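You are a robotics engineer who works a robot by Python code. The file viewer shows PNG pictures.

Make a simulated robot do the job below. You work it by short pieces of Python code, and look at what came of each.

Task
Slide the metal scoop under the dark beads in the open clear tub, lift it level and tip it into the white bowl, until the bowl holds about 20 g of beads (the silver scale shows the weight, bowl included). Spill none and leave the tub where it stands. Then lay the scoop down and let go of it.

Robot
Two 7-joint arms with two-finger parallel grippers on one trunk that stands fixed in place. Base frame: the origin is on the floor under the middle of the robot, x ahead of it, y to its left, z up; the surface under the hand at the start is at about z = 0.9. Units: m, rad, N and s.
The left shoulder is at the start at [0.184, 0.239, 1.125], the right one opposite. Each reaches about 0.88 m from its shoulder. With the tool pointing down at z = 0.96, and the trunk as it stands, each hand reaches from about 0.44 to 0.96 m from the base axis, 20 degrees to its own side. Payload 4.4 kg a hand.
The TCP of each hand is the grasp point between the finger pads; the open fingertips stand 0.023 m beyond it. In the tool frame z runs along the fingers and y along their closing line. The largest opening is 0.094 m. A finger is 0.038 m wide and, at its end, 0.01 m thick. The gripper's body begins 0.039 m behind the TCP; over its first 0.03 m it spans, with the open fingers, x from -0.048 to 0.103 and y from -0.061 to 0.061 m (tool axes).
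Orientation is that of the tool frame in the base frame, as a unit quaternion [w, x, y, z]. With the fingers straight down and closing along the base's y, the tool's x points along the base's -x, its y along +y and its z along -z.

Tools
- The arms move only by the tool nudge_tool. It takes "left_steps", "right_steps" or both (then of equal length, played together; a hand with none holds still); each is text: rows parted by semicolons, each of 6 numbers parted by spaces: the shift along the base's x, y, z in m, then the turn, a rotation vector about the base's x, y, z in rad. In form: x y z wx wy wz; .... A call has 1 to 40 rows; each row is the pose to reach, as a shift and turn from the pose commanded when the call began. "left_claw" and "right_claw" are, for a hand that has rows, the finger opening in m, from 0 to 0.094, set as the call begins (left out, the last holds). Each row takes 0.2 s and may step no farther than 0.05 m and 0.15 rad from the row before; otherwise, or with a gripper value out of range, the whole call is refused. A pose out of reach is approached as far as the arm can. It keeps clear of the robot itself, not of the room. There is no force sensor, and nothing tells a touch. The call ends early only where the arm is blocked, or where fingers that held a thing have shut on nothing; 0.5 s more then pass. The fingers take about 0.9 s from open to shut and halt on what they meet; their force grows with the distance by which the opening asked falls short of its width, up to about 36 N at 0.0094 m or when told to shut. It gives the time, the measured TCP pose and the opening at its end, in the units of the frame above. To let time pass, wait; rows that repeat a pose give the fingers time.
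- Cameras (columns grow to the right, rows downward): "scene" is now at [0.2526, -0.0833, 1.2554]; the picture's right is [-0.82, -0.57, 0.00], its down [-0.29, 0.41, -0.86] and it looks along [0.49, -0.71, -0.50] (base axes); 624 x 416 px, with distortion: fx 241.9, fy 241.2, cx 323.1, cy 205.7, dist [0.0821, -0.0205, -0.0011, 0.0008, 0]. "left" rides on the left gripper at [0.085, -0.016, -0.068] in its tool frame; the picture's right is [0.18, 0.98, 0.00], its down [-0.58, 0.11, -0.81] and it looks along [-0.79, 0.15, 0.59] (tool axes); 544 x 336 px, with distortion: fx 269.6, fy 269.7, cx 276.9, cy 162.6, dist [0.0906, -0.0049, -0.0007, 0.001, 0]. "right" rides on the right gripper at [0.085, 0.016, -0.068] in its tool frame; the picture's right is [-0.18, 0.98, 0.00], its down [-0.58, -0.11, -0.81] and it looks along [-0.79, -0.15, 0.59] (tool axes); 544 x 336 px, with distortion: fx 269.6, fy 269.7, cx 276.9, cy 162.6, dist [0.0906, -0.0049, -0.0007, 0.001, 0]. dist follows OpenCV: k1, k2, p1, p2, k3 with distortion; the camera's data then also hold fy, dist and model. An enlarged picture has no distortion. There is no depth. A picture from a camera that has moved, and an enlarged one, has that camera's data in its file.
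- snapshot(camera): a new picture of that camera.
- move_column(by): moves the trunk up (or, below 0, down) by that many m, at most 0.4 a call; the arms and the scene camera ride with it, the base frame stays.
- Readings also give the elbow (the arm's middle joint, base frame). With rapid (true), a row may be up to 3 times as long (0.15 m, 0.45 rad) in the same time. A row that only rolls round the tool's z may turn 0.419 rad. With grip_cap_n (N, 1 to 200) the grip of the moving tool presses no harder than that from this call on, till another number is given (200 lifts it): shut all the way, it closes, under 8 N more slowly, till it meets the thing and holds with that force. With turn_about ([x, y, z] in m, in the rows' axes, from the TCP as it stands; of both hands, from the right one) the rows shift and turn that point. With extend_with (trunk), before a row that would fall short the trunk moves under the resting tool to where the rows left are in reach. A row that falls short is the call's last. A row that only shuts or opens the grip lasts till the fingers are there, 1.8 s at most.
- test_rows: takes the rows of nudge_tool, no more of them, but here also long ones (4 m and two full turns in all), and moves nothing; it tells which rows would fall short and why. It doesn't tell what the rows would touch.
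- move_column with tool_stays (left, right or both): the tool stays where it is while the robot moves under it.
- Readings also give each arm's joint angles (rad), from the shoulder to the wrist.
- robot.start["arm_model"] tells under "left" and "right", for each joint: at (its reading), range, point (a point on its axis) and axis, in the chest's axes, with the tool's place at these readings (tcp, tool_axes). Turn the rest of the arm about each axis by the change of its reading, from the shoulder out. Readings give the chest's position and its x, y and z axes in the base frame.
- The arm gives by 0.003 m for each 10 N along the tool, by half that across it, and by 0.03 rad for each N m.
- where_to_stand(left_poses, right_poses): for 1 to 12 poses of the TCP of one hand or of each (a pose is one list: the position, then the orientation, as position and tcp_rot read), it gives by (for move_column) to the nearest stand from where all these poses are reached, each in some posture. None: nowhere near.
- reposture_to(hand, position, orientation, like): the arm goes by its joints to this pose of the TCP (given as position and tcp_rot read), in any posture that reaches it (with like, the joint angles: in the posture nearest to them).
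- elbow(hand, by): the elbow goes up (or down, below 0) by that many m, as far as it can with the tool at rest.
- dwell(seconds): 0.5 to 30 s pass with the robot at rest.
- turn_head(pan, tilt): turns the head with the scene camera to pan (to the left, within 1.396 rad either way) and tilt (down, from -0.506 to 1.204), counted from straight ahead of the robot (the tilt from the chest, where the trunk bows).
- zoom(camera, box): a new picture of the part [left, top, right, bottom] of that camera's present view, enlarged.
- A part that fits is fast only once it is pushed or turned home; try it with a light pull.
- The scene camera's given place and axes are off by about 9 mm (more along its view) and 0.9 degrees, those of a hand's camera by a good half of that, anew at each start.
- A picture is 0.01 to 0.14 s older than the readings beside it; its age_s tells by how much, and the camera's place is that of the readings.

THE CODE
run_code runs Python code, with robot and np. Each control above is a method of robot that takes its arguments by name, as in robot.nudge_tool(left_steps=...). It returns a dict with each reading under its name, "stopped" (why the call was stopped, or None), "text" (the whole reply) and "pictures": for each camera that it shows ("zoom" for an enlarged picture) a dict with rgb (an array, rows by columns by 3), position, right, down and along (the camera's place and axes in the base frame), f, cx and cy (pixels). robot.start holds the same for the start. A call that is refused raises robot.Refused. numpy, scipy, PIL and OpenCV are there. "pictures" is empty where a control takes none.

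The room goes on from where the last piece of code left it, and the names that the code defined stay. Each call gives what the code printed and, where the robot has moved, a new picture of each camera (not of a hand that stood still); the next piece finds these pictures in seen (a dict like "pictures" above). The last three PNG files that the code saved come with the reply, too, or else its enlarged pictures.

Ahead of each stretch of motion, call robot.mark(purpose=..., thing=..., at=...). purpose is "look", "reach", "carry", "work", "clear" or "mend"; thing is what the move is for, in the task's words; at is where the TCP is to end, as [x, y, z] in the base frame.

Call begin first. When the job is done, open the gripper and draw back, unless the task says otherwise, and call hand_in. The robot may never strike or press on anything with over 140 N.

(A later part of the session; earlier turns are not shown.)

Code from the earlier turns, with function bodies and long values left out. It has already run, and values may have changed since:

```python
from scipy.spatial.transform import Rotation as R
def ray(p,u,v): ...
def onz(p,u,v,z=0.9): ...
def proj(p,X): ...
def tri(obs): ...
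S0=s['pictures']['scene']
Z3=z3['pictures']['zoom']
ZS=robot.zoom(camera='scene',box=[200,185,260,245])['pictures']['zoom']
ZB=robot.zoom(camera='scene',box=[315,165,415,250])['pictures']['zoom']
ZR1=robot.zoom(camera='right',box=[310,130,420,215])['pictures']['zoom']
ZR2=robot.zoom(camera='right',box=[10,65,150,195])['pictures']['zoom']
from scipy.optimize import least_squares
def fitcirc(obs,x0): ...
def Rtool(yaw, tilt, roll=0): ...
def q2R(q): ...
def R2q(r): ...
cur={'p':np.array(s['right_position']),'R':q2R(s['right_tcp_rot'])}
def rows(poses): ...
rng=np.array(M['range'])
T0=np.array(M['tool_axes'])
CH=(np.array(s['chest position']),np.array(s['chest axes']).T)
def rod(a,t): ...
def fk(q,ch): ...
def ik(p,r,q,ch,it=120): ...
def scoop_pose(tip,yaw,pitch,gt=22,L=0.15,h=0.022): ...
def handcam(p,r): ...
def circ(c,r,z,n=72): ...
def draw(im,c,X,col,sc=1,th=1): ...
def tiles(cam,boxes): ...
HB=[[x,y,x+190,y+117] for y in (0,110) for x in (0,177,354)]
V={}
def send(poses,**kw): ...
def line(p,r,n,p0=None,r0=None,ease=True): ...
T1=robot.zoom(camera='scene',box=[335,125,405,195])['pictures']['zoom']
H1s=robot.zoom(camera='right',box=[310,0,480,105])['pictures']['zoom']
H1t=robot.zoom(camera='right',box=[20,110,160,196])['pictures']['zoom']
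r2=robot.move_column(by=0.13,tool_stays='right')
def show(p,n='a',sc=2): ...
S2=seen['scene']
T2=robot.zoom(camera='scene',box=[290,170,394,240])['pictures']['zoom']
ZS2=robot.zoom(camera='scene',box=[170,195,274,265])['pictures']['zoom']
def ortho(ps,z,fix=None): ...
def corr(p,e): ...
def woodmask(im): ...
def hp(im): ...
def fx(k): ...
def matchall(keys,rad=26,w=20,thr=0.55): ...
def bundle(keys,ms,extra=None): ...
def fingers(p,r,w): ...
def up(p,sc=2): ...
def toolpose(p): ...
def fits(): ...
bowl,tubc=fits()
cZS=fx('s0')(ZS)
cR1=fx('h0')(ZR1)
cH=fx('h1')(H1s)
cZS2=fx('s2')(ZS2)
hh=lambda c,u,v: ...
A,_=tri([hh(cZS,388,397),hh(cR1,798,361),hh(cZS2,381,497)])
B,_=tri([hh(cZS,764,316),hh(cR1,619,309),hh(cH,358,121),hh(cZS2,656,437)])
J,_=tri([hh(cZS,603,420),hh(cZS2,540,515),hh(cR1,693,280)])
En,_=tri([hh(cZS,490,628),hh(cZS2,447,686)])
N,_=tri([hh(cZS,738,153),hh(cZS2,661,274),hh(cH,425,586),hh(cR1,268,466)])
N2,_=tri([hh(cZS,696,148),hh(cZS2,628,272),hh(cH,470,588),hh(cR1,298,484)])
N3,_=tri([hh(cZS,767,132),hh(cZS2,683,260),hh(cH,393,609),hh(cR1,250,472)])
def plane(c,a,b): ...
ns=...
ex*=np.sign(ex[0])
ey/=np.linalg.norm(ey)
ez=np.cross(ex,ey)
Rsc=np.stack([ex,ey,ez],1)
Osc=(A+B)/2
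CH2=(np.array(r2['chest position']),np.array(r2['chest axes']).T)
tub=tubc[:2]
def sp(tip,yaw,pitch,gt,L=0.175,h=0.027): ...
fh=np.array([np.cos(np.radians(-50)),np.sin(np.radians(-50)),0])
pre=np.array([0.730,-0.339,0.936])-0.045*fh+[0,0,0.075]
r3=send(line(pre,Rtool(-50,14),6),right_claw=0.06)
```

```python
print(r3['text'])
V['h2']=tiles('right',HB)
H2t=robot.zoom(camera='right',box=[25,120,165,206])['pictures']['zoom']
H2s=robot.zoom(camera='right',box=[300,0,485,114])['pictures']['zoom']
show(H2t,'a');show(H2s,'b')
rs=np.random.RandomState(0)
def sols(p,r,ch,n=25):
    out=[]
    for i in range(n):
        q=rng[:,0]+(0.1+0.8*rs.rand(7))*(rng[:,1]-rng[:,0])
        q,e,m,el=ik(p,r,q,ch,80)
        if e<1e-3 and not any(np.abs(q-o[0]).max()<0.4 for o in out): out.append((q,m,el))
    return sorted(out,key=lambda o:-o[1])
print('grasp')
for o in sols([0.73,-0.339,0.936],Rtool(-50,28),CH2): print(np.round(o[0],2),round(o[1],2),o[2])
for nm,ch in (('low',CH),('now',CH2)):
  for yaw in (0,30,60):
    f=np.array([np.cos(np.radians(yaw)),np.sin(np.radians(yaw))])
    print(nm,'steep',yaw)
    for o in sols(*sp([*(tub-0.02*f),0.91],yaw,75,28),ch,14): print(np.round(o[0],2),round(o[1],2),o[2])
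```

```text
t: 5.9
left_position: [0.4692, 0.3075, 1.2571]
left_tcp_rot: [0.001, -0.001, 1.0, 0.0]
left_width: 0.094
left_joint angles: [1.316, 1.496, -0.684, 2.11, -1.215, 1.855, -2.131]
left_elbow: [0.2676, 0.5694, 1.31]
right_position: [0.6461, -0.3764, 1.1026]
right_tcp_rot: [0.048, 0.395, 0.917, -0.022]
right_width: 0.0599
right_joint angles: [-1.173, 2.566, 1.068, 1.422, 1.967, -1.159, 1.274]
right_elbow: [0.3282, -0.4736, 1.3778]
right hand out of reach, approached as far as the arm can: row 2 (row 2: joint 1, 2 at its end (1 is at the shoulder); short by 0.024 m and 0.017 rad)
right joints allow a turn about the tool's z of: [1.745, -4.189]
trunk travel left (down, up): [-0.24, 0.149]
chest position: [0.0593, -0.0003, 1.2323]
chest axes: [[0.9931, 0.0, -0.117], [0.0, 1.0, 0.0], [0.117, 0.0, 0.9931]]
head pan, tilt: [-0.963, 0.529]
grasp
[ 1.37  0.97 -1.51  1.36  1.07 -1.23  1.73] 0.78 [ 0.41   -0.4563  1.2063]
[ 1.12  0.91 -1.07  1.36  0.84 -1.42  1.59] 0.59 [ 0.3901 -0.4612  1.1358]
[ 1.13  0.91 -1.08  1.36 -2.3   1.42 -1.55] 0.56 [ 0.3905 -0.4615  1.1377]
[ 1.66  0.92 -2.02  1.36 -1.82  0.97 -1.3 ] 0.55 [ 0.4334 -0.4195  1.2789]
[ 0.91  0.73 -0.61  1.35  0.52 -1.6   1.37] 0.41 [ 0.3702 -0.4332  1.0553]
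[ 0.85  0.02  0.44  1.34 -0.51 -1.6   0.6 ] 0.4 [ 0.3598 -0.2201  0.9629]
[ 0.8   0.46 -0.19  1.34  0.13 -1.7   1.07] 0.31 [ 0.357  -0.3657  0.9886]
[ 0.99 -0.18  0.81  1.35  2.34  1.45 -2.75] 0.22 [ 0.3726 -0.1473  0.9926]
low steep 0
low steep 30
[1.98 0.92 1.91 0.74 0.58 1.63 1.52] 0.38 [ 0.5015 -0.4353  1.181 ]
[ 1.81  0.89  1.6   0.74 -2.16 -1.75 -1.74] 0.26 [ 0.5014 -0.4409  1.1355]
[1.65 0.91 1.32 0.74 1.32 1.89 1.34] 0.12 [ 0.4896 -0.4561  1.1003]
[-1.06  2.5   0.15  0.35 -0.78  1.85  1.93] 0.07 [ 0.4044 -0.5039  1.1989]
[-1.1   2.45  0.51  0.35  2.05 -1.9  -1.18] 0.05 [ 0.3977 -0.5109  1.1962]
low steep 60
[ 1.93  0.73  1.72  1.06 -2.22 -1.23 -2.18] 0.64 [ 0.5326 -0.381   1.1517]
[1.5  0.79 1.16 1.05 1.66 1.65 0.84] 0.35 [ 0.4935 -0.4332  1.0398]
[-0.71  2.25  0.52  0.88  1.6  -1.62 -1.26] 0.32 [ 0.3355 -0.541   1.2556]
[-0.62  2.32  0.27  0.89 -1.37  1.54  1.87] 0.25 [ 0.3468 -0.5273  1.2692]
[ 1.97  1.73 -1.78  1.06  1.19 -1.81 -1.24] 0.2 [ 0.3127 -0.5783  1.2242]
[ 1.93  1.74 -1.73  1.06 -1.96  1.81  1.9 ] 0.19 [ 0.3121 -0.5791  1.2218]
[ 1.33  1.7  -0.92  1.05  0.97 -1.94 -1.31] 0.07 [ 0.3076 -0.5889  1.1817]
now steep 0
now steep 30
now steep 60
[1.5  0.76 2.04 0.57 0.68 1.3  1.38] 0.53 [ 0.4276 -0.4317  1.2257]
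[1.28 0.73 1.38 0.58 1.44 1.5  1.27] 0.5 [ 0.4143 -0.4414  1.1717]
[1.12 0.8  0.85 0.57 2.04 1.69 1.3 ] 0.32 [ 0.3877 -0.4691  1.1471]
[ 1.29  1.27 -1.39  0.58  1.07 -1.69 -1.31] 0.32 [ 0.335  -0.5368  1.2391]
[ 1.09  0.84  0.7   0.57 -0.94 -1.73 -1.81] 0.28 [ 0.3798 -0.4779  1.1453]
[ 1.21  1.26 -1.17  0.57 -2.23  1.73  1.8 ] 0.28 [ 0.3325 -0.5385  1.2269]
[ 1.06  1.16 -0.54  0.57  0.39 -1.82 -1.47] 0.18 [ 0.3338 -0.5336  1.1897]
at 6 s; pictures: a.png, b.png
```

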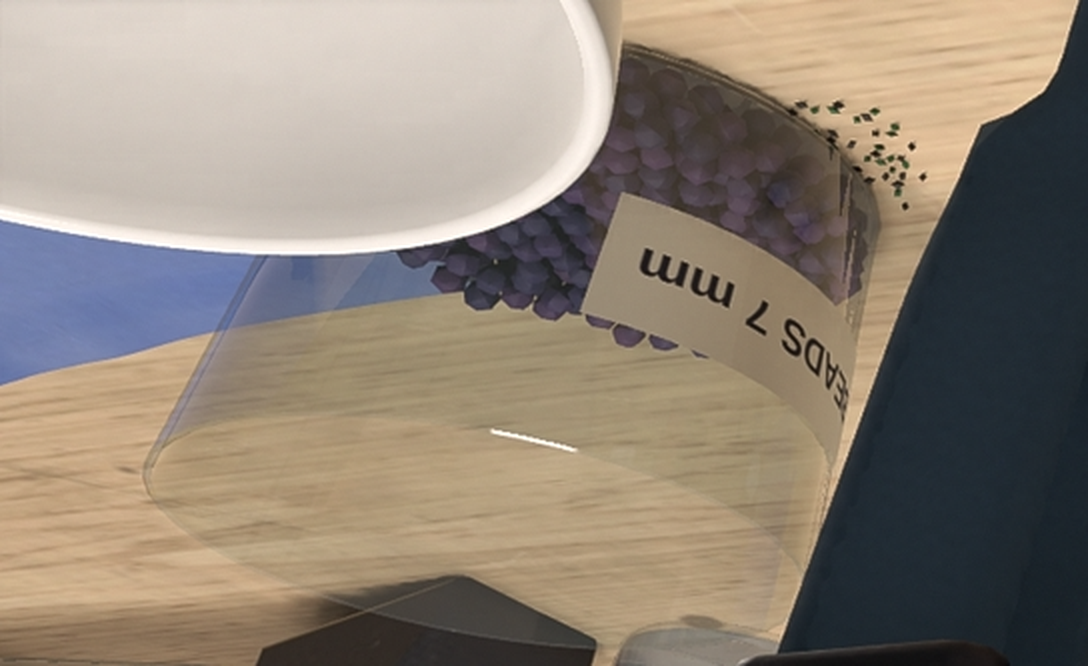

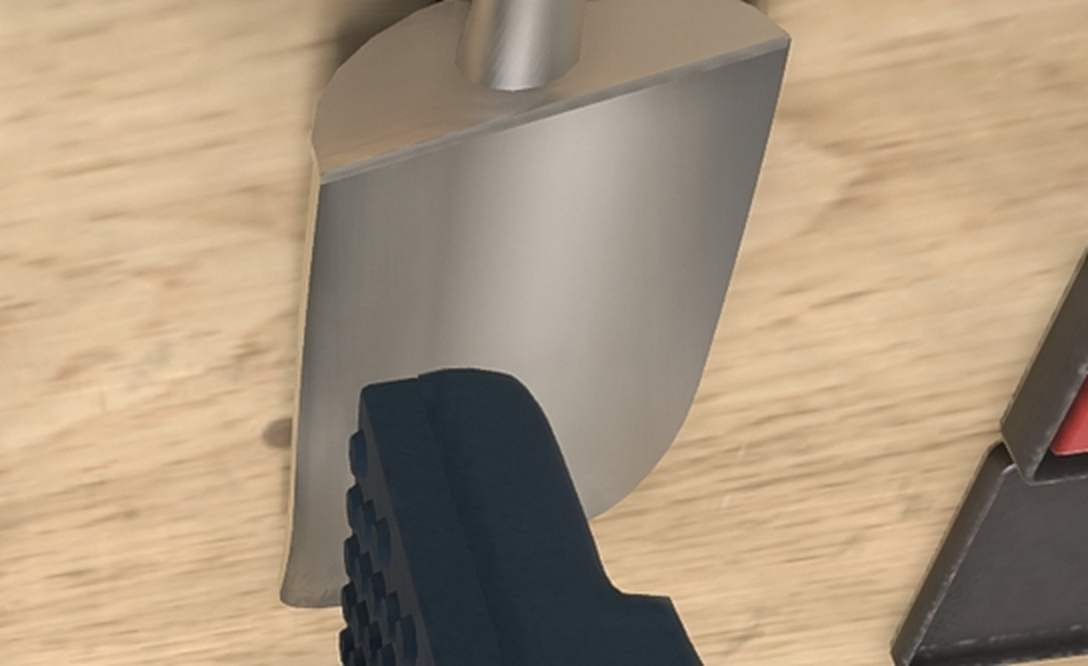

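```python
keys=['h0','h1','h2','s0','s2']
ms=matchall(keys,6);E,ZT_,DV=bundle(keys,ms);print(E,ZT_,DV['h2'])
OB={ 's0':(ZS,[(388,397),(420,315),(448,245),(466,209),(480,196),(500,187),(570,171),(650,156),(696,148)],[(764,316),(790,243),(815,175),(825,137),(838,115),(857,108),(810,120),(767,132)],(738,153)),
 's2':(ZS2,[(381,497),(412,425),(440,358),(456,330),(475,316),(520,298),(580,283),(628,272)],[(656,437),(685,367),(712,300),(720,272),(735,254),(747,249),(720,252),(683,260)],(661,274)),
 'h0':(ZR1,[(798,361),(700,412),(600,463),(550,487),(515,496),(470,499),(400,494),(340,488),(298,484)],[(619,309),(510,367),(400,425),(350,448),(300,459),(231,464),(250,472)],(268,466)),
 'h1':(H1s,[None,(851,0),(800,175),(752,345),(597,532),(540,563),(470,588)],[(358,121),(340,300),(320,470),(310,560),(293,603),(305,614),(345,616),(393,609)],(425,586)),
 'h2':(H2s,[(790,38),(745,215),(700,380),(680,437),(650,477),(620,503),(592,518),None],[(320,176),(305,350),(292,530),(281,597),(292,606),(335,607),None],None)}
C0=np.array([[0,.035,0],[.045,.036,0],[.085,.037,-.001],[.1,.037,-.003],[.11,.035,-.007],[.119,.03,-.013],[.126,.02,-.019],[.129,.008,-.023],[.13,0,-.027]])
def unp(x):
    Rm=R.from_euler('ZYX',[x[3],0,x[4]]).as_matrix();C=x[5:].reshape(-1,3);return x[:3],Rm,C
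def segd(uv,p):
    a=uv[:-1];b=uv[1:];t=np.clip(((p-a)*(b-a)).sum(1)/((b-a)**2).sum(1),0,1);e=a+(b-a)*t[:,None]-p;return e[np.argmin((e**2).sum(1))]
def res(x):
    O_,Rm,C=unp(x);r=[]
    for k,(p,Lp,Rp,n) in OB.items():
        c=fx(k)(p)
        for sg,P in ((1,Lp),(-1,Rp)):
            uv=(proj(c,O_+(C*[1,sg,1])@Rm.T)+.5)*2-.5
            for i,q in enumerate(P):
                if q is None: continue
                r+=list((uv[0]-q) if i==0 else (uv[-2]-q) if i==len(P)-1 else segd(uv,np.array(q,float)))
        if n: r+=list(uv[-1]-n)
    return np.r_[np.array(r)/2,(C-C0).ravel()/0.004,np.diff(C-C0,2,axis=0).ravel()/0.002,C[0,0]*1e5,C[0,2]*1e5,C[-1,1]*1e5]
f=least_squares(res,np.r_[Osc,np.radians([-46.6,-10.7]),C0.ravel()],x_scale=0.001)
Osc,Rsc,CR=unp(f.x);print(Osc,np.degrees(f.x[3:5]),np.sqrt(np.mean(f.fun**2)));print(CR*1000)
cZS=fx('s0')(ZS);cZS2=fx('s2')(ZS2)
def onback(o):
    o_,d=ray(*o);t=((Osc-o_)@Rsc[:,0])/(d@Rsc[:,0]);return Rsc.T@(o_+d*t-Osc)*1000
for uv in [(410,432),(447,466),(490,487),(625,502),(672,490),(718,464),(754,428),(770,390),(772,355)]: print(onback(hh(cZS,*uv)),end=' ')
J,_=tri([hh(cZS,603,420),hh(cZS2,540,515),hh(fx('h0')(ZR1),693,280),hh(fx('h2')(H2s),518,58)]);print('\nJ',J,_,Rsc.T@(J-Osc))
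En,_=tri([hh(cZS,490,628),hh(cZS2,447,686)]);print('En',En,Rsc.T@(En-Osc))
h_=lambda c,L:[hh(c,*u) for u in L]
cT1=fx('s0')(T1);cT2=fx('s2')(T2);cR2=fx('h0')(ZR2);c2=fx('h2')(H2t);c1=fx('h1')(H1t)
to=h_(cT1,[(380,435),(793,462),(567,516),(592,381)])+h_(cT2,[(418,215),(773,222),(587,295),(608,143)])+h_(cR2,[(232,385),(562,364),(320,320)])+h_(c2,[(143,480),(535,440),(300,413),(460,630)])+h_(c1,[(230,492),(574,440)])
tubc,e=fitcirc(to,tubc);print(tubc,e)
for c,L in ((c2,[(630,44),(720,70),(790,108),(850,158),(878,205)]),(cR2,[(560,87),(500,89),(450,110)])):
    print([round(np.linalg.norm(onz(*hh(c,*u),ZT_+0.001)[:2]-tubc[:2]),4) for u in L])
for c,L in ((c2,[(257,257),(200,365),(150,460),(878,230),(855,360),(835,480)]),(cT2,[(419,230),(425,370),(771,260),(750,380),(741,450)]),(cR2,[(240,360),(330,250),(420,145)])):
    for u in L:
        o,d=ray(*hh(c,*u));t=((tubc[:2]-o[:2])@d[:2])/(d[:2]@d[:2]);X=o+d*t;print('(%.4f z%.3f)'%(np.linalg.norm(X[:2]-tubc[:2]),X[2]),end=' ')
    print()
```

```text
h0 h1 130 | h0 h2 110 | h0 s0 177 | h0 s2 173 | h1 h2 133 | h1 s0 177 | h1 s2 164 | h2 s0 128 | h2 s2 126 | s0 s2 347 | 
median mm 0.06232682051324212 sd [0.0015 0.0023 0.0021 0.0009 0.0029 0.002  0.0025 0.0025 0.0034 0.0011
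 0.0031 0.002  0.0029]
{'h': array([-0.0024,  0.0014,  0.0038, -0.0045, -0.006 , -0.0065]), 's': array([-0.0045, -0.0039,  0.0003,  0.0041, -0.0074, -0.0154])} 0.9050555808522764 [-0.0004 -0.0001 -0.      0.0006 -0.0006 -0.0003]
[ 0.758  -0.3709  0.9379] [-46.3218 -10.6298] 0.7467284108503713
[[  0.0001  34.9813   0.0001]
 [ 42.2702  36.7183   0.3881]
 [ 79.8117  37.1937  -0.6732]
 [ 94.4551  36.1407  -5.9226]
 [105.9134  35.335  -11.3138]
 [116.4148  30.2428 -16.698 ]
 [125.2174  20.2811 -20.7982]
 [129.1827   8.2193 -22.9044]
 [129.8235   0.0002 -26.6751]]
[-0.     33.6734 -8.0955] [ -0.      30.2422 -16.7629] [ -0.      24.6651 -23.127 ] [ -0.       2.6799 -32.6861] [ -0.      -6.4082 -32.3935] [ -0.     -16.3898 -29.0926] [ -0.     -25.3316 -23.2386] [  0.     -30.8842 -16.089 ] [  0.     -33.7542  -8.9887] 
J [ 0.7562 -0.3724  0.9238] [0.00039267039612569005, 0.0009326358985008152, 0.000602748906735963, 0.0008042944130257351] [-0.0002  0.0003 -0.0142]
En [ 0.7133 -0.32    0.9251] [-0.0676  0.0052 -0.012 ]
[ 0.5711 -0.7631  0.9925  0.0542] [ 0.8  0.  -0.2 -0.5  0.2  0.2 -0.  -0.5 -0.4 -0.3  1.   0.2 -0.5 -0.4
 -0.4 -0.2 -0.4]
[np.float64(0.0488), np.float64(0.0502), np.float64(0.0495), np.float64(0.0492), np.float64(0.0495)]
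[np.float64(0.0486), np.float64(0.0481), np.float64(0.0479)]
(0.0515 z0.949) (0.0527 z0.973) (0.0537 z0.992) (0.0496 z0.906) (0.0520 z0.938) (0.0543 z0.967) 
(0.0540 z0.986) (0.0515 z0.937) (0.0546 z0.981) (0.0512 z0.939) (0.0501 z0.913) 
(0.0542 z0.992) (0.0517 z0.955) (0.0483 z0.914)
at 6 s; pictures: none, as the robot has not moved
```

```python
import time
CH3=(np.array(r3['chest position']),np.array(r3['chest axes']).T)
def chest(dz):  # dz from the start height, interpolated
    u=dz/0.1062
    return (CH[0]+(CH3[0]-CH[0])*u,rod([0,1,0],0.4297+(0.1173-0.4297)*u))
def track(poses,q,ch,n=3):
    out=[];p0,r0=poses[0]
    for p,r in poses:
        for pp,rr in line(p,r,n,p0,r0,False): q,e,m,el=ik(pp,rr,q,ch,25)
        out.append((q.copy(),e,m,el));p0,r0=p,r
    return out
t0=time.time()
qg=np.array([1.37,0.97,-1.51,1.36,1.07,-1.23,1.73])
def job(yaw,gt):
    f=np.array([np.cos(np.radians(yaw)),np.sin(np.radians(yaw))])
    return [(np.array([0.73,-0.339,0.936]),Rtool(-50,gt)),(np.array([0.66,-0.42,1.12]),Rtool(-30,gt))]+[sp(tip,yaw,pit,gt) for tip,pit in [([*(tub+0.01*f),1.01],45),([*(tub-0.008*f),0.925],65),([*(tub+0.04*f),0.91],45),([*(tub+0.045*f),1.02],-5),([*bowl[:2],1.02],-5),([*bowl[:2],0.98],35)]]
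for dz in (0,0.05,0.106):
    for gt in (25,35):
        for yaw in (20,35,50,65,80):
            o=track(job(yaw,gt),qg,chest(dz))
            print(dz,gt,yaw,' '.join(('%.2f'%m if e<0.002 else 'X%.0f'%(e*1000)) for q,e,m,el in o),np.round(o[3][0],2),'elz',round(min(a[3][2] for a in o),2))
print(time.time()-t0)
im=up(H2t)[20:360,560:920].astype(float);show(np.clip((im-25)*2.6,0,255).astype(np.uint8),'a',3)
```

```text
0 25 20 0.58 0.53 X28 X8 0.20 0.29 X39 0.15 [ 2.12  1.62 -2.1   0.7   1.67 -2.01 -0.88] elz 1.16
0 25 35 0.58 0.53 X6 0.02 0.23 X11 0.10 0.22 [ 1.96  1.68 -1.78  0.8   1.42 -1.98 -1.07] elz 1.16
0 25 50 0.58 0.53 0.07 0.13 0.28 X39 0.09 0.27 [ 1.89  1.72 -1.66  0.9   1.29 -1.88 -1.25] elz 1.15
0 25 65 0.58 0.53 0.18 0.25 0.35 X74 X1575 X916 [ 1.84  1.76 -1.58  1.    1.22 -1.76 -1.41] elz 1.16
0 25 80 0.58 0.53 0.28 0.39 0.43 X112 0.09 0.26 [ 1.8   1.81 -1.52  1.09  1.18 -1.62 -1.58] elz 1.16
0 35 20 0.53 0.48 0.01 X3 0.29 0.12 X53 0.09 [ 1.93  1.72 -1.7   0.78  1.61 -2.01 -0.81] elz 1.16
0 35 35 0.53 0.48 0.03 0.07 0.29 X80 0.05 0.18 [ 1.91  1.73 -1.66  0.82  1.51 -1.93 -1.05] elz 1.16
0 35 50 0.53 0.48 0.08 0.17 0.31 X49 X1491 X939 [ 1.89  1.75 -1.63  0.87  1.43 -1.84 -1.26] elz 0.81
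0 35 65 0.53 0.48 X9 X1381 X930 X677 X638 X748 [ 2.97 -0.36  0.11  0.03  2.78 -2.01 -3.  ] elz 1.02
0 35 80 0.53 0.48 X17 X1470 X931 X728 X684 X816 [ 2.97 -0.4  -0.19  0.03  2.53 -2.01 -3.  ] elz 1.02
0.05 25 20 0.68 0.65 0.04 0.02 0.27 X14 0.12 0.32 [ 1.66  1.4  -1.87  0.43  1.69 -1.99 -0.96] elz 1.18
0.05 25 35 0.68 0.65 0.10 0.13 0.31 0.20 0.11 0.38 [ 1.68  1.46 -1.81  0.59  1.54 -1.88 -1.1 ] elz 1.18
0.05 25 50 0.68 0.65 0.18 0.24 0.36 X51 X8 0.43 [ 1.66  1.52 -1.73  0.72  1.41 -1.77 -1.24] elz 1.18
0.05 25 65 0.68 0.65 X6 X1538 X1477 X682 X767 X861 [ 2.97 -0.4  -0.88  0.03  2.01 -2.01 -3.  ] elz 1.06
0.05 25 80 0.68 0.65 X9 X1474 X1628 X758 X477 X910 [ 2.97 -0.4  -1.15  0.03  1.74 -2.01 -3.  ] elz 1.06
0.05 35 20 0.63 0.56 0.15 0.10 0.38 X94 0.04 0.27 [ 1.67  1.51 -1.77  0.59  1.74 -1.91 -0.85] elz 1.18
0.05 35 35 0.63 0.56 0.15 0.19 0.37 0.16 0.10 0.35 [ 1.67  1.53 -1.74  0.64  1.64 -1.82 -1.07] elz 1.16
0.05 35 50 0.63 0.56 X3 X1433 X1415 X691 X238 X34 [ 0.86 -0.4  -1.22  0.03  1.92 -1.17 -3.  ] elz 0.88
0.05 35 65 0.63 0.56 X15 0.38 0.40 X107 0.18 0.37 [ 1.64  1.58 -1.63  0.78  1.46 -1.62 -1.45] elz 1.18
0.05 35 80 0.63 0.56 X26 0.50 0.34 X136 X28 0.41 [ 1.62  1.61 -1.59  0.85  1.42 -1.51 -1.64] elz 1.17
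0.106 25 20 0.79 0.76 0.12 X22 X2 0.21 0.07 0.53 [ 1.35  1.1  -1.69  0.06  1.57 -1.95 -1.08] elz 1.21
0.106 25 35 0.79 0.76 X6 X13 X7 X19 X33 0.54 [ 1.35  1.09 -1.65  0.07  1.45 -1.82 -1.29] elz 1.2
0.106 25 50 0.79 0.76 X16 X2 X10 X73 X1500 X1257 [ 1.36  1.16 -1.64  0.22  1.4  -1.68 -1.42] elz 1.21
0.106 25 65 0.79 0.76 X24 X1323 X1356 X1317 X1574 X1177 [ 1.36 -0.4  -1.46  0.03  1.56 -1.32 -3.  ] elz 1.08
0.106 25 80 0.79 0.76 X29 0.60 X11 X138 X7 X1458 [ 1.39  1.37 -1.66  0.69  1.32 -1.41 -1.57] elz 1.21
0.106 35 20 0.75 0.70 0.24 X12 X1059 X1376 X1327 X1296 [ 1.37  1.22 -1.67  0.23  1.72 -1.87 -0.97] elz 1.06
0.106 35 35 0.75 0.70 X3 X7 0.14 X23 0.39 0.48 [ 1.37  1.24 -1.64  0.3   1.62 -1.77 -1.17] elz 1.2
0.106 35 50 0.75 0.70 X20 0.14 X12 X83 0.32 0.57 [ 1.37  1.17 -1.62  0.18  1.55 -1.66 -1.46] elz 1.2
0.106 35 65 0.75 0.70 X33 X229 X1293 X1354 X1544 X1133 [ 1.35  0.83 -1.62  0.03  1.55 -1.53 -2.05] elz 0.91
0.106 35 80 0.75 0.70 X44 X1278 X1322 X1715 X1377 X1489 [ 1.42 -0.4  -1.49  0.03  1.68 -1.53 -3.  ] elz 0.92
8.359761238098145
at 6 s; pictures: a.png
```

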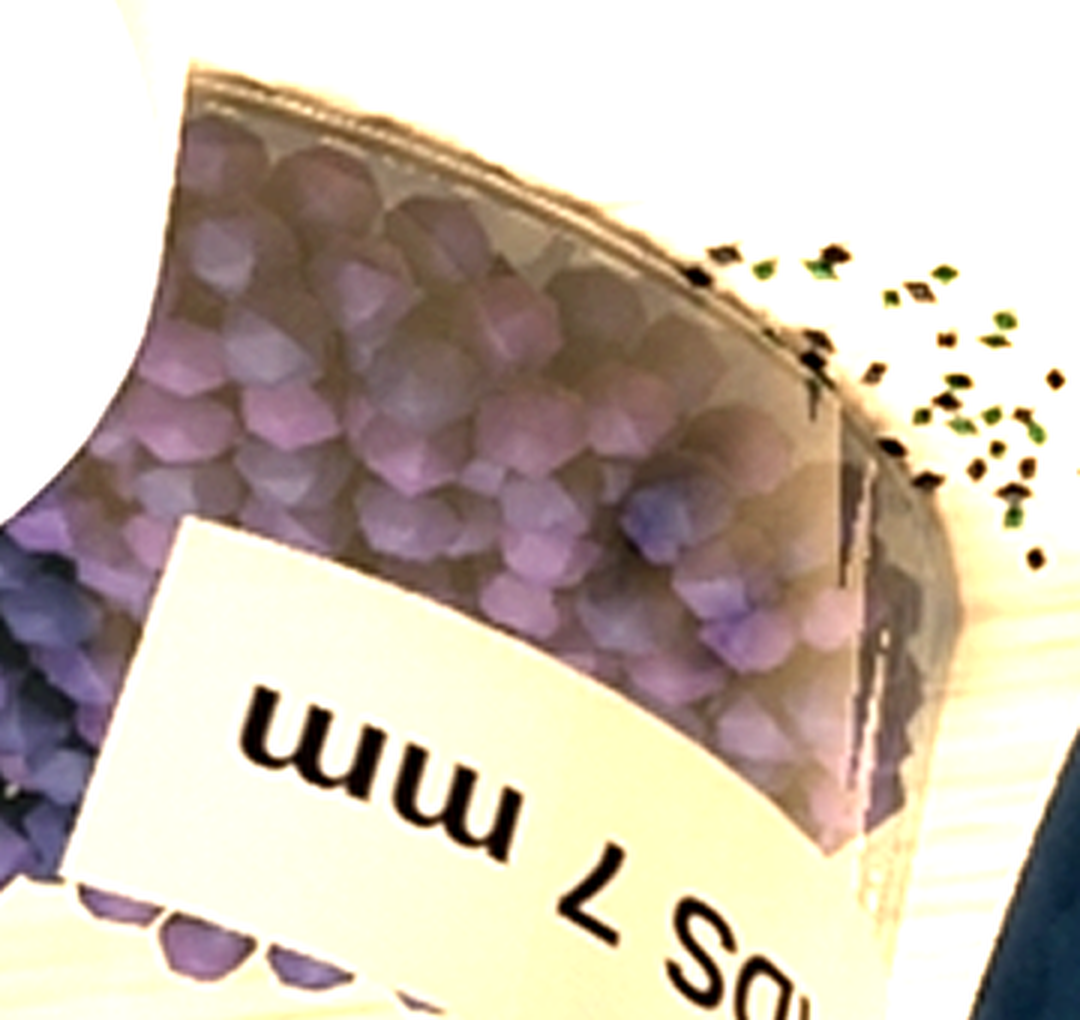

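```python
for u in [(210,168),(325,200),(440,250),(590,318),(738,455)]:
    o,d=ray(*hh(c2,560+u[0]/3,20+u[1]/3));ts=np.linspace(0.3,0.7,4001);X=o+ts[:,None]*d;rr=np.linalg.norm(X[:,:2]-tubc[:2],axis=1)
    print([round(X[np.argmax(rr<r_)][2],4) for r_ in (0.043,0.044,0.045)],X[np.argmax(rr<0.044)])
for a,bb in [((521,353),(622,368)),((706,378),(415,235)),((589,343),(535,343)),((636,352),(482,306)),((565,346),(565,352))]:
    X,_=tri([hh(cT2,*a),hh(cR2,*bb)]);print(X,np.linalg.norm(X[:2]-tubc[:2]))
U_,_,V_=np.linalg.svd(T0);T0=U_@V_
mid=rng.mean(1);hw=(rng[:,1]-rng[:,0])/2
def ik(p,r,q,ch,it=25):
    q=q.copy();Rt=r.as_matrix();p=np.array(p)
    for k in range(it):
        x,Rm,P,Ax=fk(q,ch)
        e=np.r_[p-x,0.3*R.from_matrix(Rt@Rm.T).as_rotvec()]
        J=np.vstack([np.cross(Ax,x-P).T,0.3*Ax.T]);u=(q-mid)/hw;w=0.004
        g=w*u**5;G=np.diag(5*w*u**4/hw)
        dq=np.linalg.solve(J.T@J+G@G+(2e-5+0.3*e@e+0.02*np.linalg.norm(e))*np.eye(7),J.T@e-G@g)
        dq*=min(1,0.2/np.abs(dq).max());q=np.clip(q+dq,rng[:,0],rng[:,1])
    return q,np.linalg.norm(e),np.min(np.minimum(q-rng[:,0],rng[:,1]-q)),P[3]
def sp(tip,yaw,pitch,gt,ro,L=0.18,h=0.027):
    Rs=R.from_euler('z',yaw,degrees=True)*R.from_euler('y',pitch,degrees=True)
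    return np.array(tip)-Rs.apply([L,0,-h]),Rs*R.from_euler('x',ro,degrees=True)*Rtool(0,gt)
def job(yaw,gt,ro):
    f=np.array([np.cos(np.radians(yaw)),np.sin(np.radians(yaw))])
    return [(np.array([0.73,-0.339,0.936]),Rtool(-50,gt)),(np.array([0.66,-0.42,1.12]),Rtool(-30,gt))]+[sp(tip,yaw,pit,gt,ro) for tip,pit in [([*(tub+0.01*f),1.01],40),([*(tub-0.008*f),0.925],65),([*(tub+0.04*f),0.91],45),([*(tub+0.045*f),1.02],-5),([*bowl[:2],1.02],-5),([*bowl[:2],0.98],35)]]
for dz in (0,0.04,0.07,0.106):
    for gt,ro in ((30,10.7),(30,0)):
        for yaw in (15,25,35,45):
            o=track(job(yaw,gt,ro),qg,chest(dz))
            print(dz,gt,ro,yaw,' '.join(('%.2f'%m if e<0.002 else 'X%.0f'%(e*1000)) for q,e,m,el in o),np.round(o[3][0],2),'q4min',round(min(a[0][3] for a in o),2))
```

```text
[np.float64(0.9095), np.float64(0.9102), np.float64(0.9108)] [ 0.5689 -0.7192  0.9102]
[np.float64(0.9094), np.float64(0.91), np.float64(0.9106)] [ 0.5756 -0.7193  0.91  ]
[np.float64(0.9098), np.float64(0.9105), np.float64(0.9111)] [ 0.5827 -0.7207  0.9105]
[np.float64(0.9094), np.float64(0.9101), np.float64(0.9108)] [ 0.5922 -0.7245  0.9101]
[np.float64(0.9115), np.float64(0.9124), np.float64(0.9132)] [ 0.6032 -0.733   0.9124]
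[ 0.6111 -0.7862  0.9206] 0.046217621564001214
[ 0.5492 -0.8014  0.9249] 0.04408810866874571
[ 0.594  -0.8011  0.9235] 0.044340975148888045
[ 0.5785 -0.8061  0.9227] 0.04369027467553664
[ 0.6006 -0.7969  0.9219] 0.04491195359796883
0 30 10.7 15 0.63 0.52 0.09 X38 0.22 0.28 X65 0.12 [ 1.85  1.68 -1.6   0.73  1.55 -2.01 -0.77] q4min 0.73
0 30 10.7 25 0.63 0.52 0.04 0.04 0.24 0.25 X23 0.15 [ 2.19  1.67 -2.13  0.76  1.67 -1.96 -0.93] q4min 0.76
0 30 10.7 35 0.63 0.52 0.09 0.10 0.26 X34 0.06 0.20 [ 2.17  1.69 -2.06  0.8   1.57 -1.91 -1.06] q4min 0.5
0 30 10.7 45 0.63 0.52 0.13 0.16 0.29 X22 0.17 0.24 [ 2.14  1.71 -1.98  0.85  1.47 -1.85 -1.19] q4min 0.21
0 30 0 15 0.63 0.52 0.36 0.24 0.44 0.62 0.49 0.14 [-0.6   2.29  0.21  0.74  2.13 -1.77 -0.91] q4min 0.74
0 30 0 25 0.63 0.52 0.28 0.10 0.35 0.33 X48 0.12 [ 2.19  1.77 -1.99  0.96  1.48 -1.91 -0.94] q4min 0.94
0 30 0 35 0.63 0.52 0.20 0.16 0.38 0.08 0.01 0.16 [ 2.12  1.79 -1.89  1.    1.4  -1.84 -1.08] q4min 0.79
0 30 0 45 0.63 0.52 0.23 0.23 0.42 0.19 0.43 0.18 [ 2.05  1.82 -1.78  1.04  1.34 -1.78 -1.21] q4min 0.23
0.04 30 10.7 15 0.68 0.59 0.17 0.06 0.31 0.20 0.01 0.24 [ 1.85  1.49 -2.11  0.56  1.9  -1.95 -0.83] q4min 0.56
0.04 30 10.7 25 0.68 0.59 0.18 0.12 0.32 X63 0.08 0.28 [ 1.86  1.51 -2.06  0.61  1.79 -1.89 -0.96] q4min 0.61
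0.04 30 10.7 35 0.68 0.59 0.20 0.18 0.33 0.23 0.45 0.18 [ 1.85  1.53 -2.01  0.66  1.69 -1.83 -1.08] q4min 0.35
0.04 30 10.7 45 0.68 0.59 0.18 0.25 0.36 X31 X145 X186 [ 1.84  1.56 -1.94  0.72  1.59 -1.76 -1.2 ] q4min 0.03
0.04 30 0 15 0.68 0.59 0.26 0.15 0.41 0.34 X15 0.21 [ 1.92  1.6  -2.04  0.81  1.71 -1.85 -0.8 ] q4min 0.81
0.04 30 0 25 0.68 0.59 0.29 0.21 0.44 0.07 0.04 0.24 [ 1.9   1.62 -1.98  0.85  1.61 -1.8  -0.93] q4min 0.85
0.04 30 0 35 0.68 0.59 0.32 0.27 0.47 0.07 0.12 0.28 [ 1.87  1.65 -1.9   0.9   1.52 -1.74 -1.06] q4min 0.7
0.04 30 0 45 0.68 0.59 0.35 0.34 0.50 X9 X165 X203 [ 1.82  1.68 -1.82  0.94  1.44 -1.67 -1.19] q4min 0.03
0.07 30 10.7 15 0.71 0.65 0.25 0.05 0.34 X71 0.10 0.34 [ 1.58  1.31 -2.    0.3   1.91 -1.95 -0.93] q4min 0.3
0.07 30 10.7 25 0.71 0.65 0.24 0.13 0.34 0.46 0.54 0.25 [ 1.61  1.35 -1.98  0.39  1.83 -1.87 -1.03] q4min 0.39
0.07 30 10.7 35 0.71 0.65 0.23 0.21 0.36 X6 X173 X195 [ 1.63  1.38 -1.94  0.48  1.73 -1.8  -1.13] q4min 0.03
0.07 30 10.7 45 0.71 0.65 X7 0.28 0.37 X39 X140 X179 [ 1.63  1.42 -1.89  0.56  1.63 -1.72 -1.23] q4min 0.03
0.07 30 0 15 0.71 0.65 0.34 0.20 0.46 0.08 0.08 0.31 [ 1.7   1.47 -2.    0.68  1.77 -1.81 -0.83] q4min 0.68
0.07 30 0 25 0.71 0.65 0.37 0.26 0.48 X37 0.14 0.34 [ 1.69  1.5  -1.94  0.73  1.67 -1.75 -0.95] q4min 0.73
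0.07 30 0 35 0.71 0.65 0.39 0.32 0.51 0.48 0.57 0.31 [ 1.67  1.53 -1.87  0.79  1.57 -1.68 -1.07] q4min 0.62
0.07 30 0 45 0.71 0.65 0.41 0.39 0.54 X17 0.54 0.34 [ 1.64  1.56 -1.79  0.84  1.49 -1.61 -1.19] q4min 0.27
0.106 30 10.7 15 0.75 0.75 0.30 X16 0.33 0.64 0.62 0.36 [ 1.41  1.23 -1.88  0.29  1.88 -1.91 -0.88] q4min 0.29
0.106 30 10.7 25 0.75 0.75 0.28 X13 0.29 0.48 0.59 0.37 [ 1.41  1.23 -1.85  0.29  1.77 -1.85 -1.03] q4min 0.29
0.106 30 10.7 35 0.75 0.75 X4 X10 X4 X18 0.55 0.40 [ 1.37  1.12 -1.79  0.08  1.66 -1.79 -1.29] q4min 0.08
0.106 30 10.7 45 0.75 0.75 X16 X5 X8 X51 0.49 0.46 [ 1.39  1.22 -1.71  0.3   1.55 -1.71 -1.32] q4min 0.08
0.106 30 0 15 0.75 0.75 0.42 0.21 0.48 0.86 0.58 0.37 [ 1.44  1.26 -1.91  0.4   1.79 -1.8  -0.92] q4min 0.4
0.106 30 0 25 0.75 0.75 0.43 0.29 0.51 0.67 0.64 0.39 [ 1.46  1.31 -1.87  0.5   1.7  -1.72 -1.02] q4min 0.5
0.106 30 0 35 0.75 0.75 0.44 0.36 0.53 0.40 0.63 0.43 [ 1.45  1.35 -1.81  0.59  1.6  -1.64 -1.12] q4min 0.43
0.106 30 0 45 0.75 0.75 0.44 0.44 0.56 X29 X153 X189 [ 1.44  1.39 -1.74  0.66  1.51 -1.57 -1.22] q4min 0.03
at 6 s; pictures: none, as the robot has not moved
```

```python
qn=np.array(r3['right_joint angles'])
pre=np.array([0.69,-0.295,1.06]);Rpre=Rtool(-50,5,-5)
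for seed in ([1.37,0.97,-1.51,1.36,1.07,-1.23,1.73],[1.0,0.91,-1.0,1.36,0.84,-1.42,1.59]):
    qt,e,m,el=ik(pre,Rpre,np.array(seed),CH3,12);print(qt,e,m,el)
    for u in np.linspace(0,1,9):
        x,Rm,P,Ax=fk(qn+(qt-qn)*u,CH3);print(x,Rm[:,2],P[3])
c=handcam(pre,Rpre);print(proj(c,[En,J,Osc+Rsc@CR[-1]]))
```

```text
[ 1.6047  1.0526 -1.5481  1.4079  1.6628 -1.4287  1.5521] 4.180751563969786e-05 0.5784557926570626 [ 0.4052 -0.4581  1.2908]
[ 0.6461 -0.378   1.1031] [ 0.0729 -0.0792 -0.9942] [ 0.3247 -0.4731  1.378 ]
[ 0.6154 -0.5182  1.1987] [ 0.1658 -0.2286 -0.9593] [ 0.2501 -0.5109  1.425 ]
[ 0.5518 -0.6299  1.2355] [ 0.1912 -0.2606 -0.9463] [ 0.1774 -0.5506  1.4225]
[ 0.5    -0.6934  1.2017] [ 0.1874 -0.1838 -0.9649] [ 0.132  -0.5859  1.3784]
[ 0.494  -0.6947  1.1249] [ 0.1664 -0.038  -0.9853] [ 0.1306 -0.6083  1.3131]
[ 0.5357 -0.6329  1.0503] [ 0.1135  0.1068 -0.9877] [ 0.1753 -0.6096  1.2533]
[ 0.5991 -0.5253  1.0115] [ 0.0295  0.1697 -0.985 ] [ 0.2526 -0.5844  1.2231]
[ 0.6547 -0.4021  1.0173] [-0.037   0.0936 -0.9949] [ 0.3383 -0.5322  1.2364]
[ 0.69  -0.295  1.06 ] [-0.0109 -0.1225 -0.9924] [ 0.4054 -0.4575  1.2929]
[ 1.488   1.0417 -1.3534  1.4071  1.5586 -1.5282  1.5562] 0.0002398780897649238 0.47888591213042186 [ 0.4032 -0.4649  1.2567]
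[ 0.6461 -0.378   1.1031] [ 0.0729 -0.0792 -0.9942] [ 0.3247 -0.4731  1.378 ]
[ 0.616  -0.516   1.1988] [ 0.1625 -0.2319 -0.959 ] [ 0.2511 -0.5114  1.4232]
[ 0.5532 -0.6266  1.238 ] [ 0.1834 -0.2724 -0.9445] [ 0.1791 -0.551   1.4208]
[ 0.5001 -0.6921  1.2091] [ 0.1737 -0.2076 -0.9626] [ 0.1327 -0.5861  1.3776]
[ 0.4901 -0.6989  1.1364] [ 0.1491 -0.0735 -0.986 ] [ 0.1282 -0.6087  1.3122]
[ 0.5281 -0.6446  1.0618] [ 0.0993  0.0652 -0.9929] [ 0.1687 -0.6112  1.2494]
[ 0.5917 -0.5417  1.0195] [ 0.0236  0.1323 -0.9909] [ 0.2433 -0.5879  1.2126]
[ 0.6515 -0.4157  1.0211] [-0.0367  0.0717 -0.9967] [ 0.3301 -0.5377  1.2162]
[ 0.69   -0.2952  1.06  ] [-0.0109 -0.1225 -0.9924] [ 0.4035 -0.4641  1.2625]
[[299.9774  26.2944]
 [307.1546  91.7875]
 [320.2935 152.9939]]
at 6 s; pictures: none, as the robot has not moved
```

```python
lamp,_=tri([(fx('s0')(S0),112,72),(fx('s2')(S2),116,118)]);print('lamp',lamp,_)
pre=np.array([0.685,-0.29,1.07]);Rpre=Rtool(-50,3,-4)
if np.linalg.norm(lamp[:2]-pre[:2])>0.3:
    robot.mark(purpose='reach',thing='metal scoop',at=list(pre))
    r4=robot.reposture_to(hand='right',position=list(map(float,pre)),orientation=R2q(Rpre),like=[1.49,1.04,-1.35,1.41,1.56,-1.53,1.56])
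    print(r4['text']);cur['p']=pre.copy();cur['R']=Rpre
```

```text
lamp [ 1.0758 -0.3518  1.2243] [0.0007634828532527518, 0.0007634828532527929]
t: 13.5
left_position: [0.4697, 0.3082, 1.2566]
left_tcp_rot: [0.001, -0.001, 1.0, 0.0]
left_width: 0.094
left_joint angles: [1.33, 1.501, -0.688, 2.112, -1.208, 1.855, -2.129]
left_elbow: [0.271, 0.5682, 1.3113]
right_position: [0.6844, -0.2914, 1.0691]
right_tcp_rot: [0.01, 0.422, 0.906, -0.043]
right_width: 0.0599
right_joint angles: [1.463, 1.056, -1.278, 1.438, 1.566, -1.562, 1.56]
right_elbow: [0.4003, -0.4701, 1.2545]
trunk travel left (down, up): [-0.24, 0.149]
chest position: [0.062, 0.0011, 1.2299]
chest axes: [[0.9925, 0.0, -0.1225], [0.0, 1.0, 0.0], [0.1225, 0.0, 0.9925]]
head pan, tilt: [-0.963, 0.529]
at 13 s; pictures: scene, right
```

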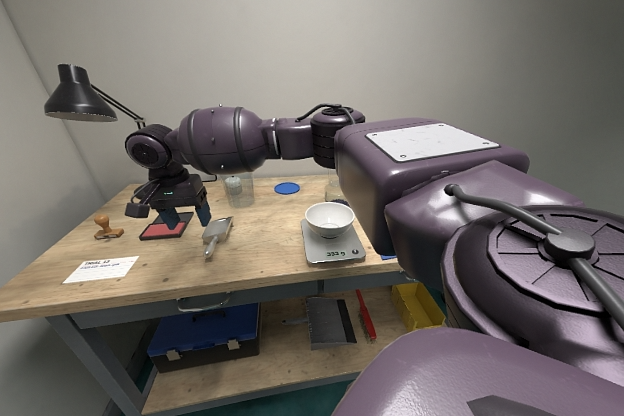

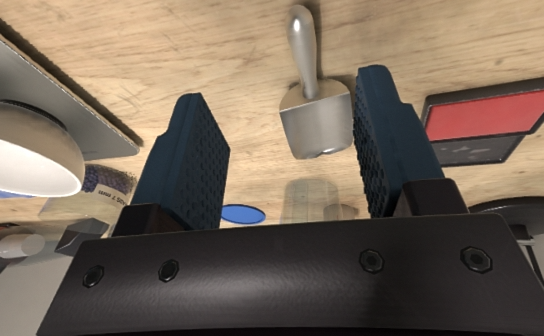

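```python
V['h3']=tiles('right',HB)
H3s=robot.zoom(camera='right',box=[180,0,455,170])['pictures']['zoom']
H3l=robot.zoom(camera='right',box=[250,78,390,164])['pictures']['zoom']
H3t=robot.zoom(camera='right',box=[25,150,165,236])['pictures']['zoom']
keys=['h0','h1','h2','h3','s0','s2']
ms=matchall(keys,6);E,ZT_,DV=bundle(keys,ms);print(E,ZT_,DV['h3'])
show(H3s,'a',3)
im=up(H3l);c=fx('h3')(H3l)
for sg in (1,-1): draw(im,c,Osc+(CR*[1,sg,1])@Rsc.T,(255,0,0),2)
show(im,'b',1)
im=up(H3t);c=fx('h3')(H3t);draw(im,c,circ(tubc,tubc[3],tubc[2]),(255,0,0),2);draw(im,c,circ(tubc,0.049,0.906),(255,0,0),2);show(im,'c',1)
```

```text
h0 h1 131 | h0 h2 112 | h0 h3 93 | h0 s0 178 | h0 s2 176 | h1 h2 133 | h1 h3 69 | h1 s0 175 | h1 s2 164 | h2 h3 67 | h2 s0 128 | h2 s2 127 | h3 s0 96 | h3 s2 91 | s0 s2 348 | 
median mm 0.06127698834906825 sd [0.0014 0.0022 0.002  0.0008 0.0026 0.0018 0.0024 0.0023 0.0031 0.0011
 0.0028 0.0018 0.0026]
{'h': array([-0.0025,  0.001 ,  0.0052, -0.0045, -0.0072, -0.006 ]), 's': array([-0.0056, -0.0036,  0.0021,  0.0039, -0.0058, -0.0149])} 0.9043864785264947 [-0.0005 -0.0001 -0.0004 -0.0005  0.0008  0.0001]
at 13 s; pictures: a.png, b.png, c.png
```

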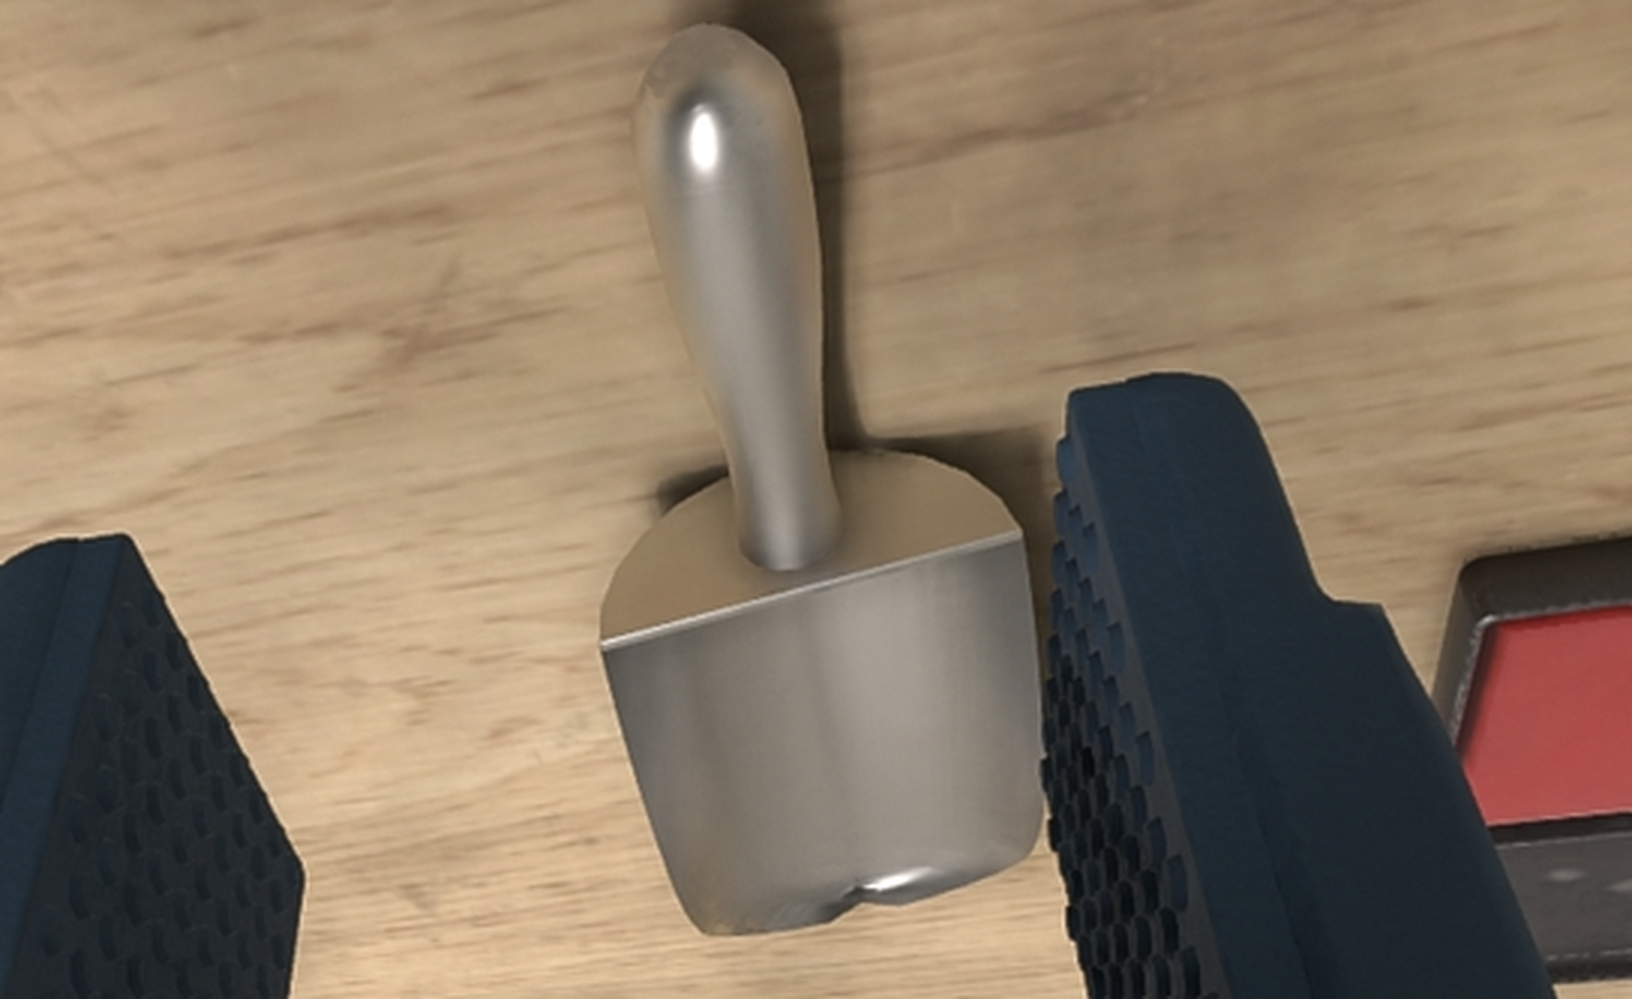

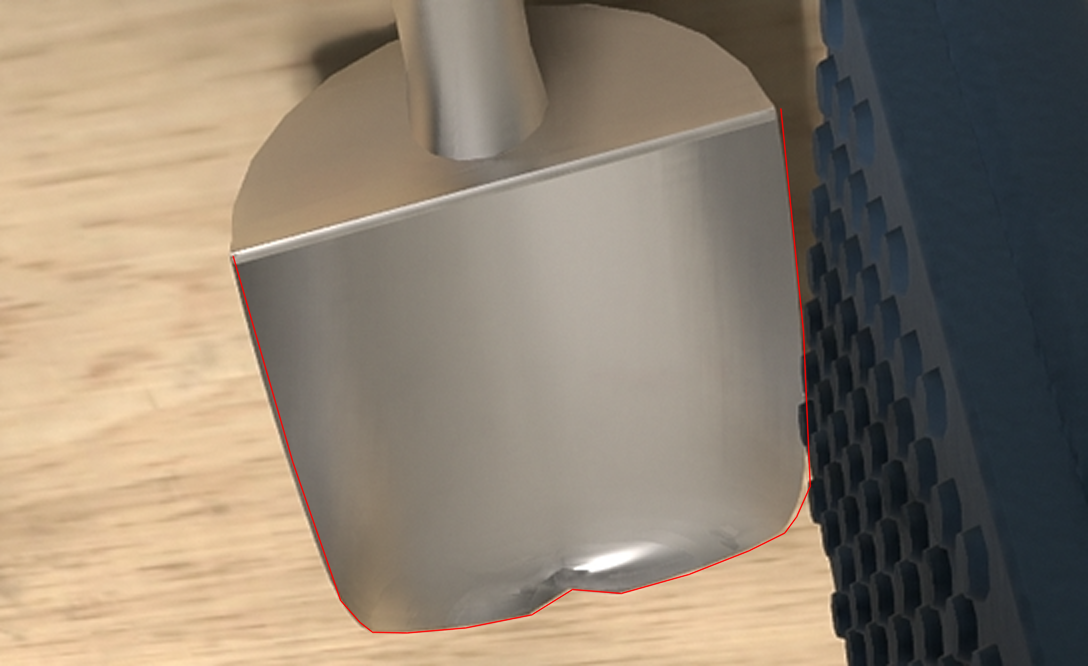

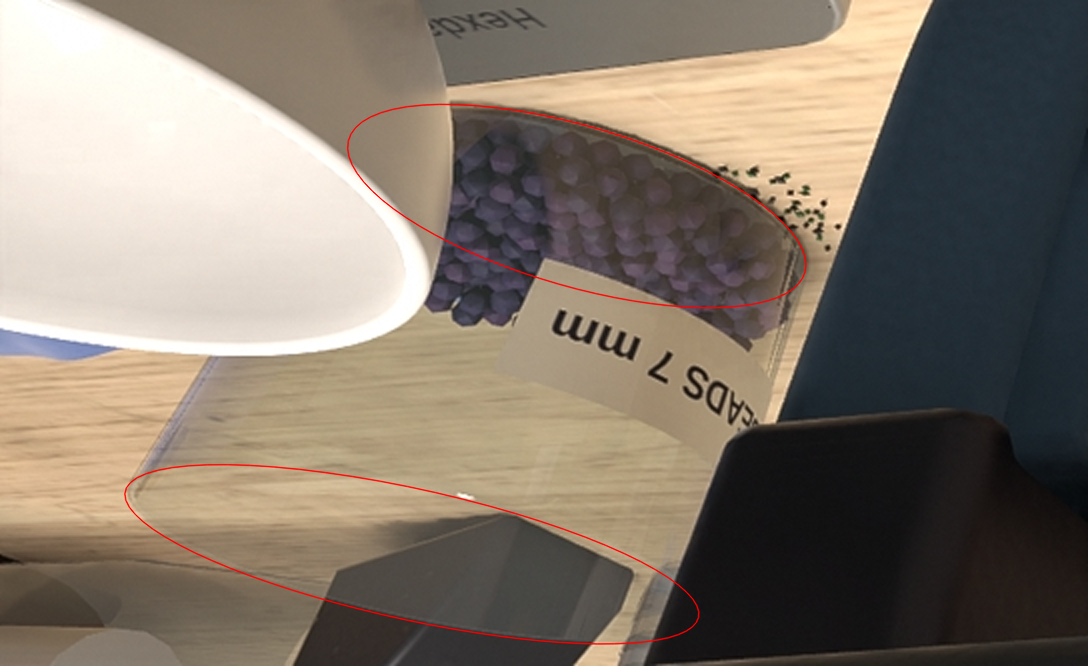

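```python
c3=fx('h3')(H3s);cZS=fx('s0')(ZS);cZS2=fx('s2')(ZS2)
h3=lambda u,v:(c3,(u+.5)/3-.5,(v+.5)/3-.5)
f=least_squares(res,np.r_[Osc,np.radians([-46.3,-10.6]),CR.ravel()],x_scale=0.001);Osc,Rsc,CR=unp(f.x);print(Osc,np.degrees(f.x[3:5]))
En,_=tri([hh(cZS,490,628),hh(cZS2,447,686),h3(716,103)]);print('En',En,_,Rsc.T@(En-Osc))
J,_=tri([hh(cZS,603,420),hh(cZS2,540,515),hh(fx('h0')(ZR1),693,280),hh(fx('h2')(H2s),518,58),h3(789,530)]);print('J',J,_,Rsc.T@(J-Osc))
for a,b in [((655,62),(770,52)),((637,115),(797,92)),((640,165),(806,143)),((649,210),(812,188)),((661,258),(818,236)),((677,305),(822,285)),((708,403),(823,388)),((731,480),(830,467))]:
    Pa,Pb=onz(*h3(*a),0.924),onz(*h3(*b),0.924);print(Rsc.T@((Pa+Pb)/2-Osc)*1000,round(np.linalg.norm(Pa-Pb)*1000,1),(Pa+Pb)/2)
HF=robot.zoom(camera='right',box=[130,40,450,238])['pictures']['zoom']
tp,tr=toolpose(HF);print(tp,r4['right_position'])
im=up(HF)
for F in fingers(tp,tr,0.0599): draw(im,fx('h')(HF),F,(255,0,0),2)
show(im,'a',1)
G3=robot.zoom(camera='scene',box=[135,180,239,250])['pictures']['zoom']
im=np.clip(up(G3)*1.3,0,255).astype(np.uint8)
for F in fingers(tp,tr,0.0599): draw(im,fx('s')(G3),F,(255,0,0),2)
for sg in (1,-1): draw(im,fx('s')(G3),Osc+(CR*[1,sg,1])@Rsc.T,(255,0,0),2)
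show(im,'b',1)
```

```text
[ 0.758  -0.3719  0.9372] [-46.3988 -10.6543]
En [ 0.7029 -0.3153  0.9325] [0.00010743683154456737, 0.0012631255729412159, 0.0011562357835199224] [-0.079   0.     -0.0048]
J [ 0.7559 -0.3734  0.9234] [0.0003040223501872246, 0.0009856724287854626, 0.0005343543403468795, 0.0009421671381091449, 0.0003091108018956002] [-0.0004  0.0001 -0.014 ]
[-81.1897   1.8866 -13.1048] 14.5 [ 0.7016 -0.3135  0.924 ]
[-75.1325   1.2877 -13.2175] 20.8 [ 0.7054 -0.3183  0.924 ]
[-68.179    0.808  -13.3077] 22.2 [ 0.7098 -0.3237  0.924 ]
[-61.5948   0.6441 -13.3385] 22.3 [ 0.7142 -0.3286  0.924 ]
[-54.1746   0.5969 -13.3474] 22.1 [ 0.7193 -0.334   0.924 ]
[-46.314    0.697  -13.3286] 20.9 [ 0.7248 -0.3396  0.924 ]
[-28.5052   0.2057 -13.421 ] 17.6 [ 0.7367 -0.3529  0.924 ]
[-13.0102   0.1636 -13.4289] 15.9 [ 0.7474 -0.3641  0.924 ]
[ 0.6859 -0.2906  1.0697] [0.6844, -0.2914, 1.0691]
at 13 s; pictures: a.png, b.png
```

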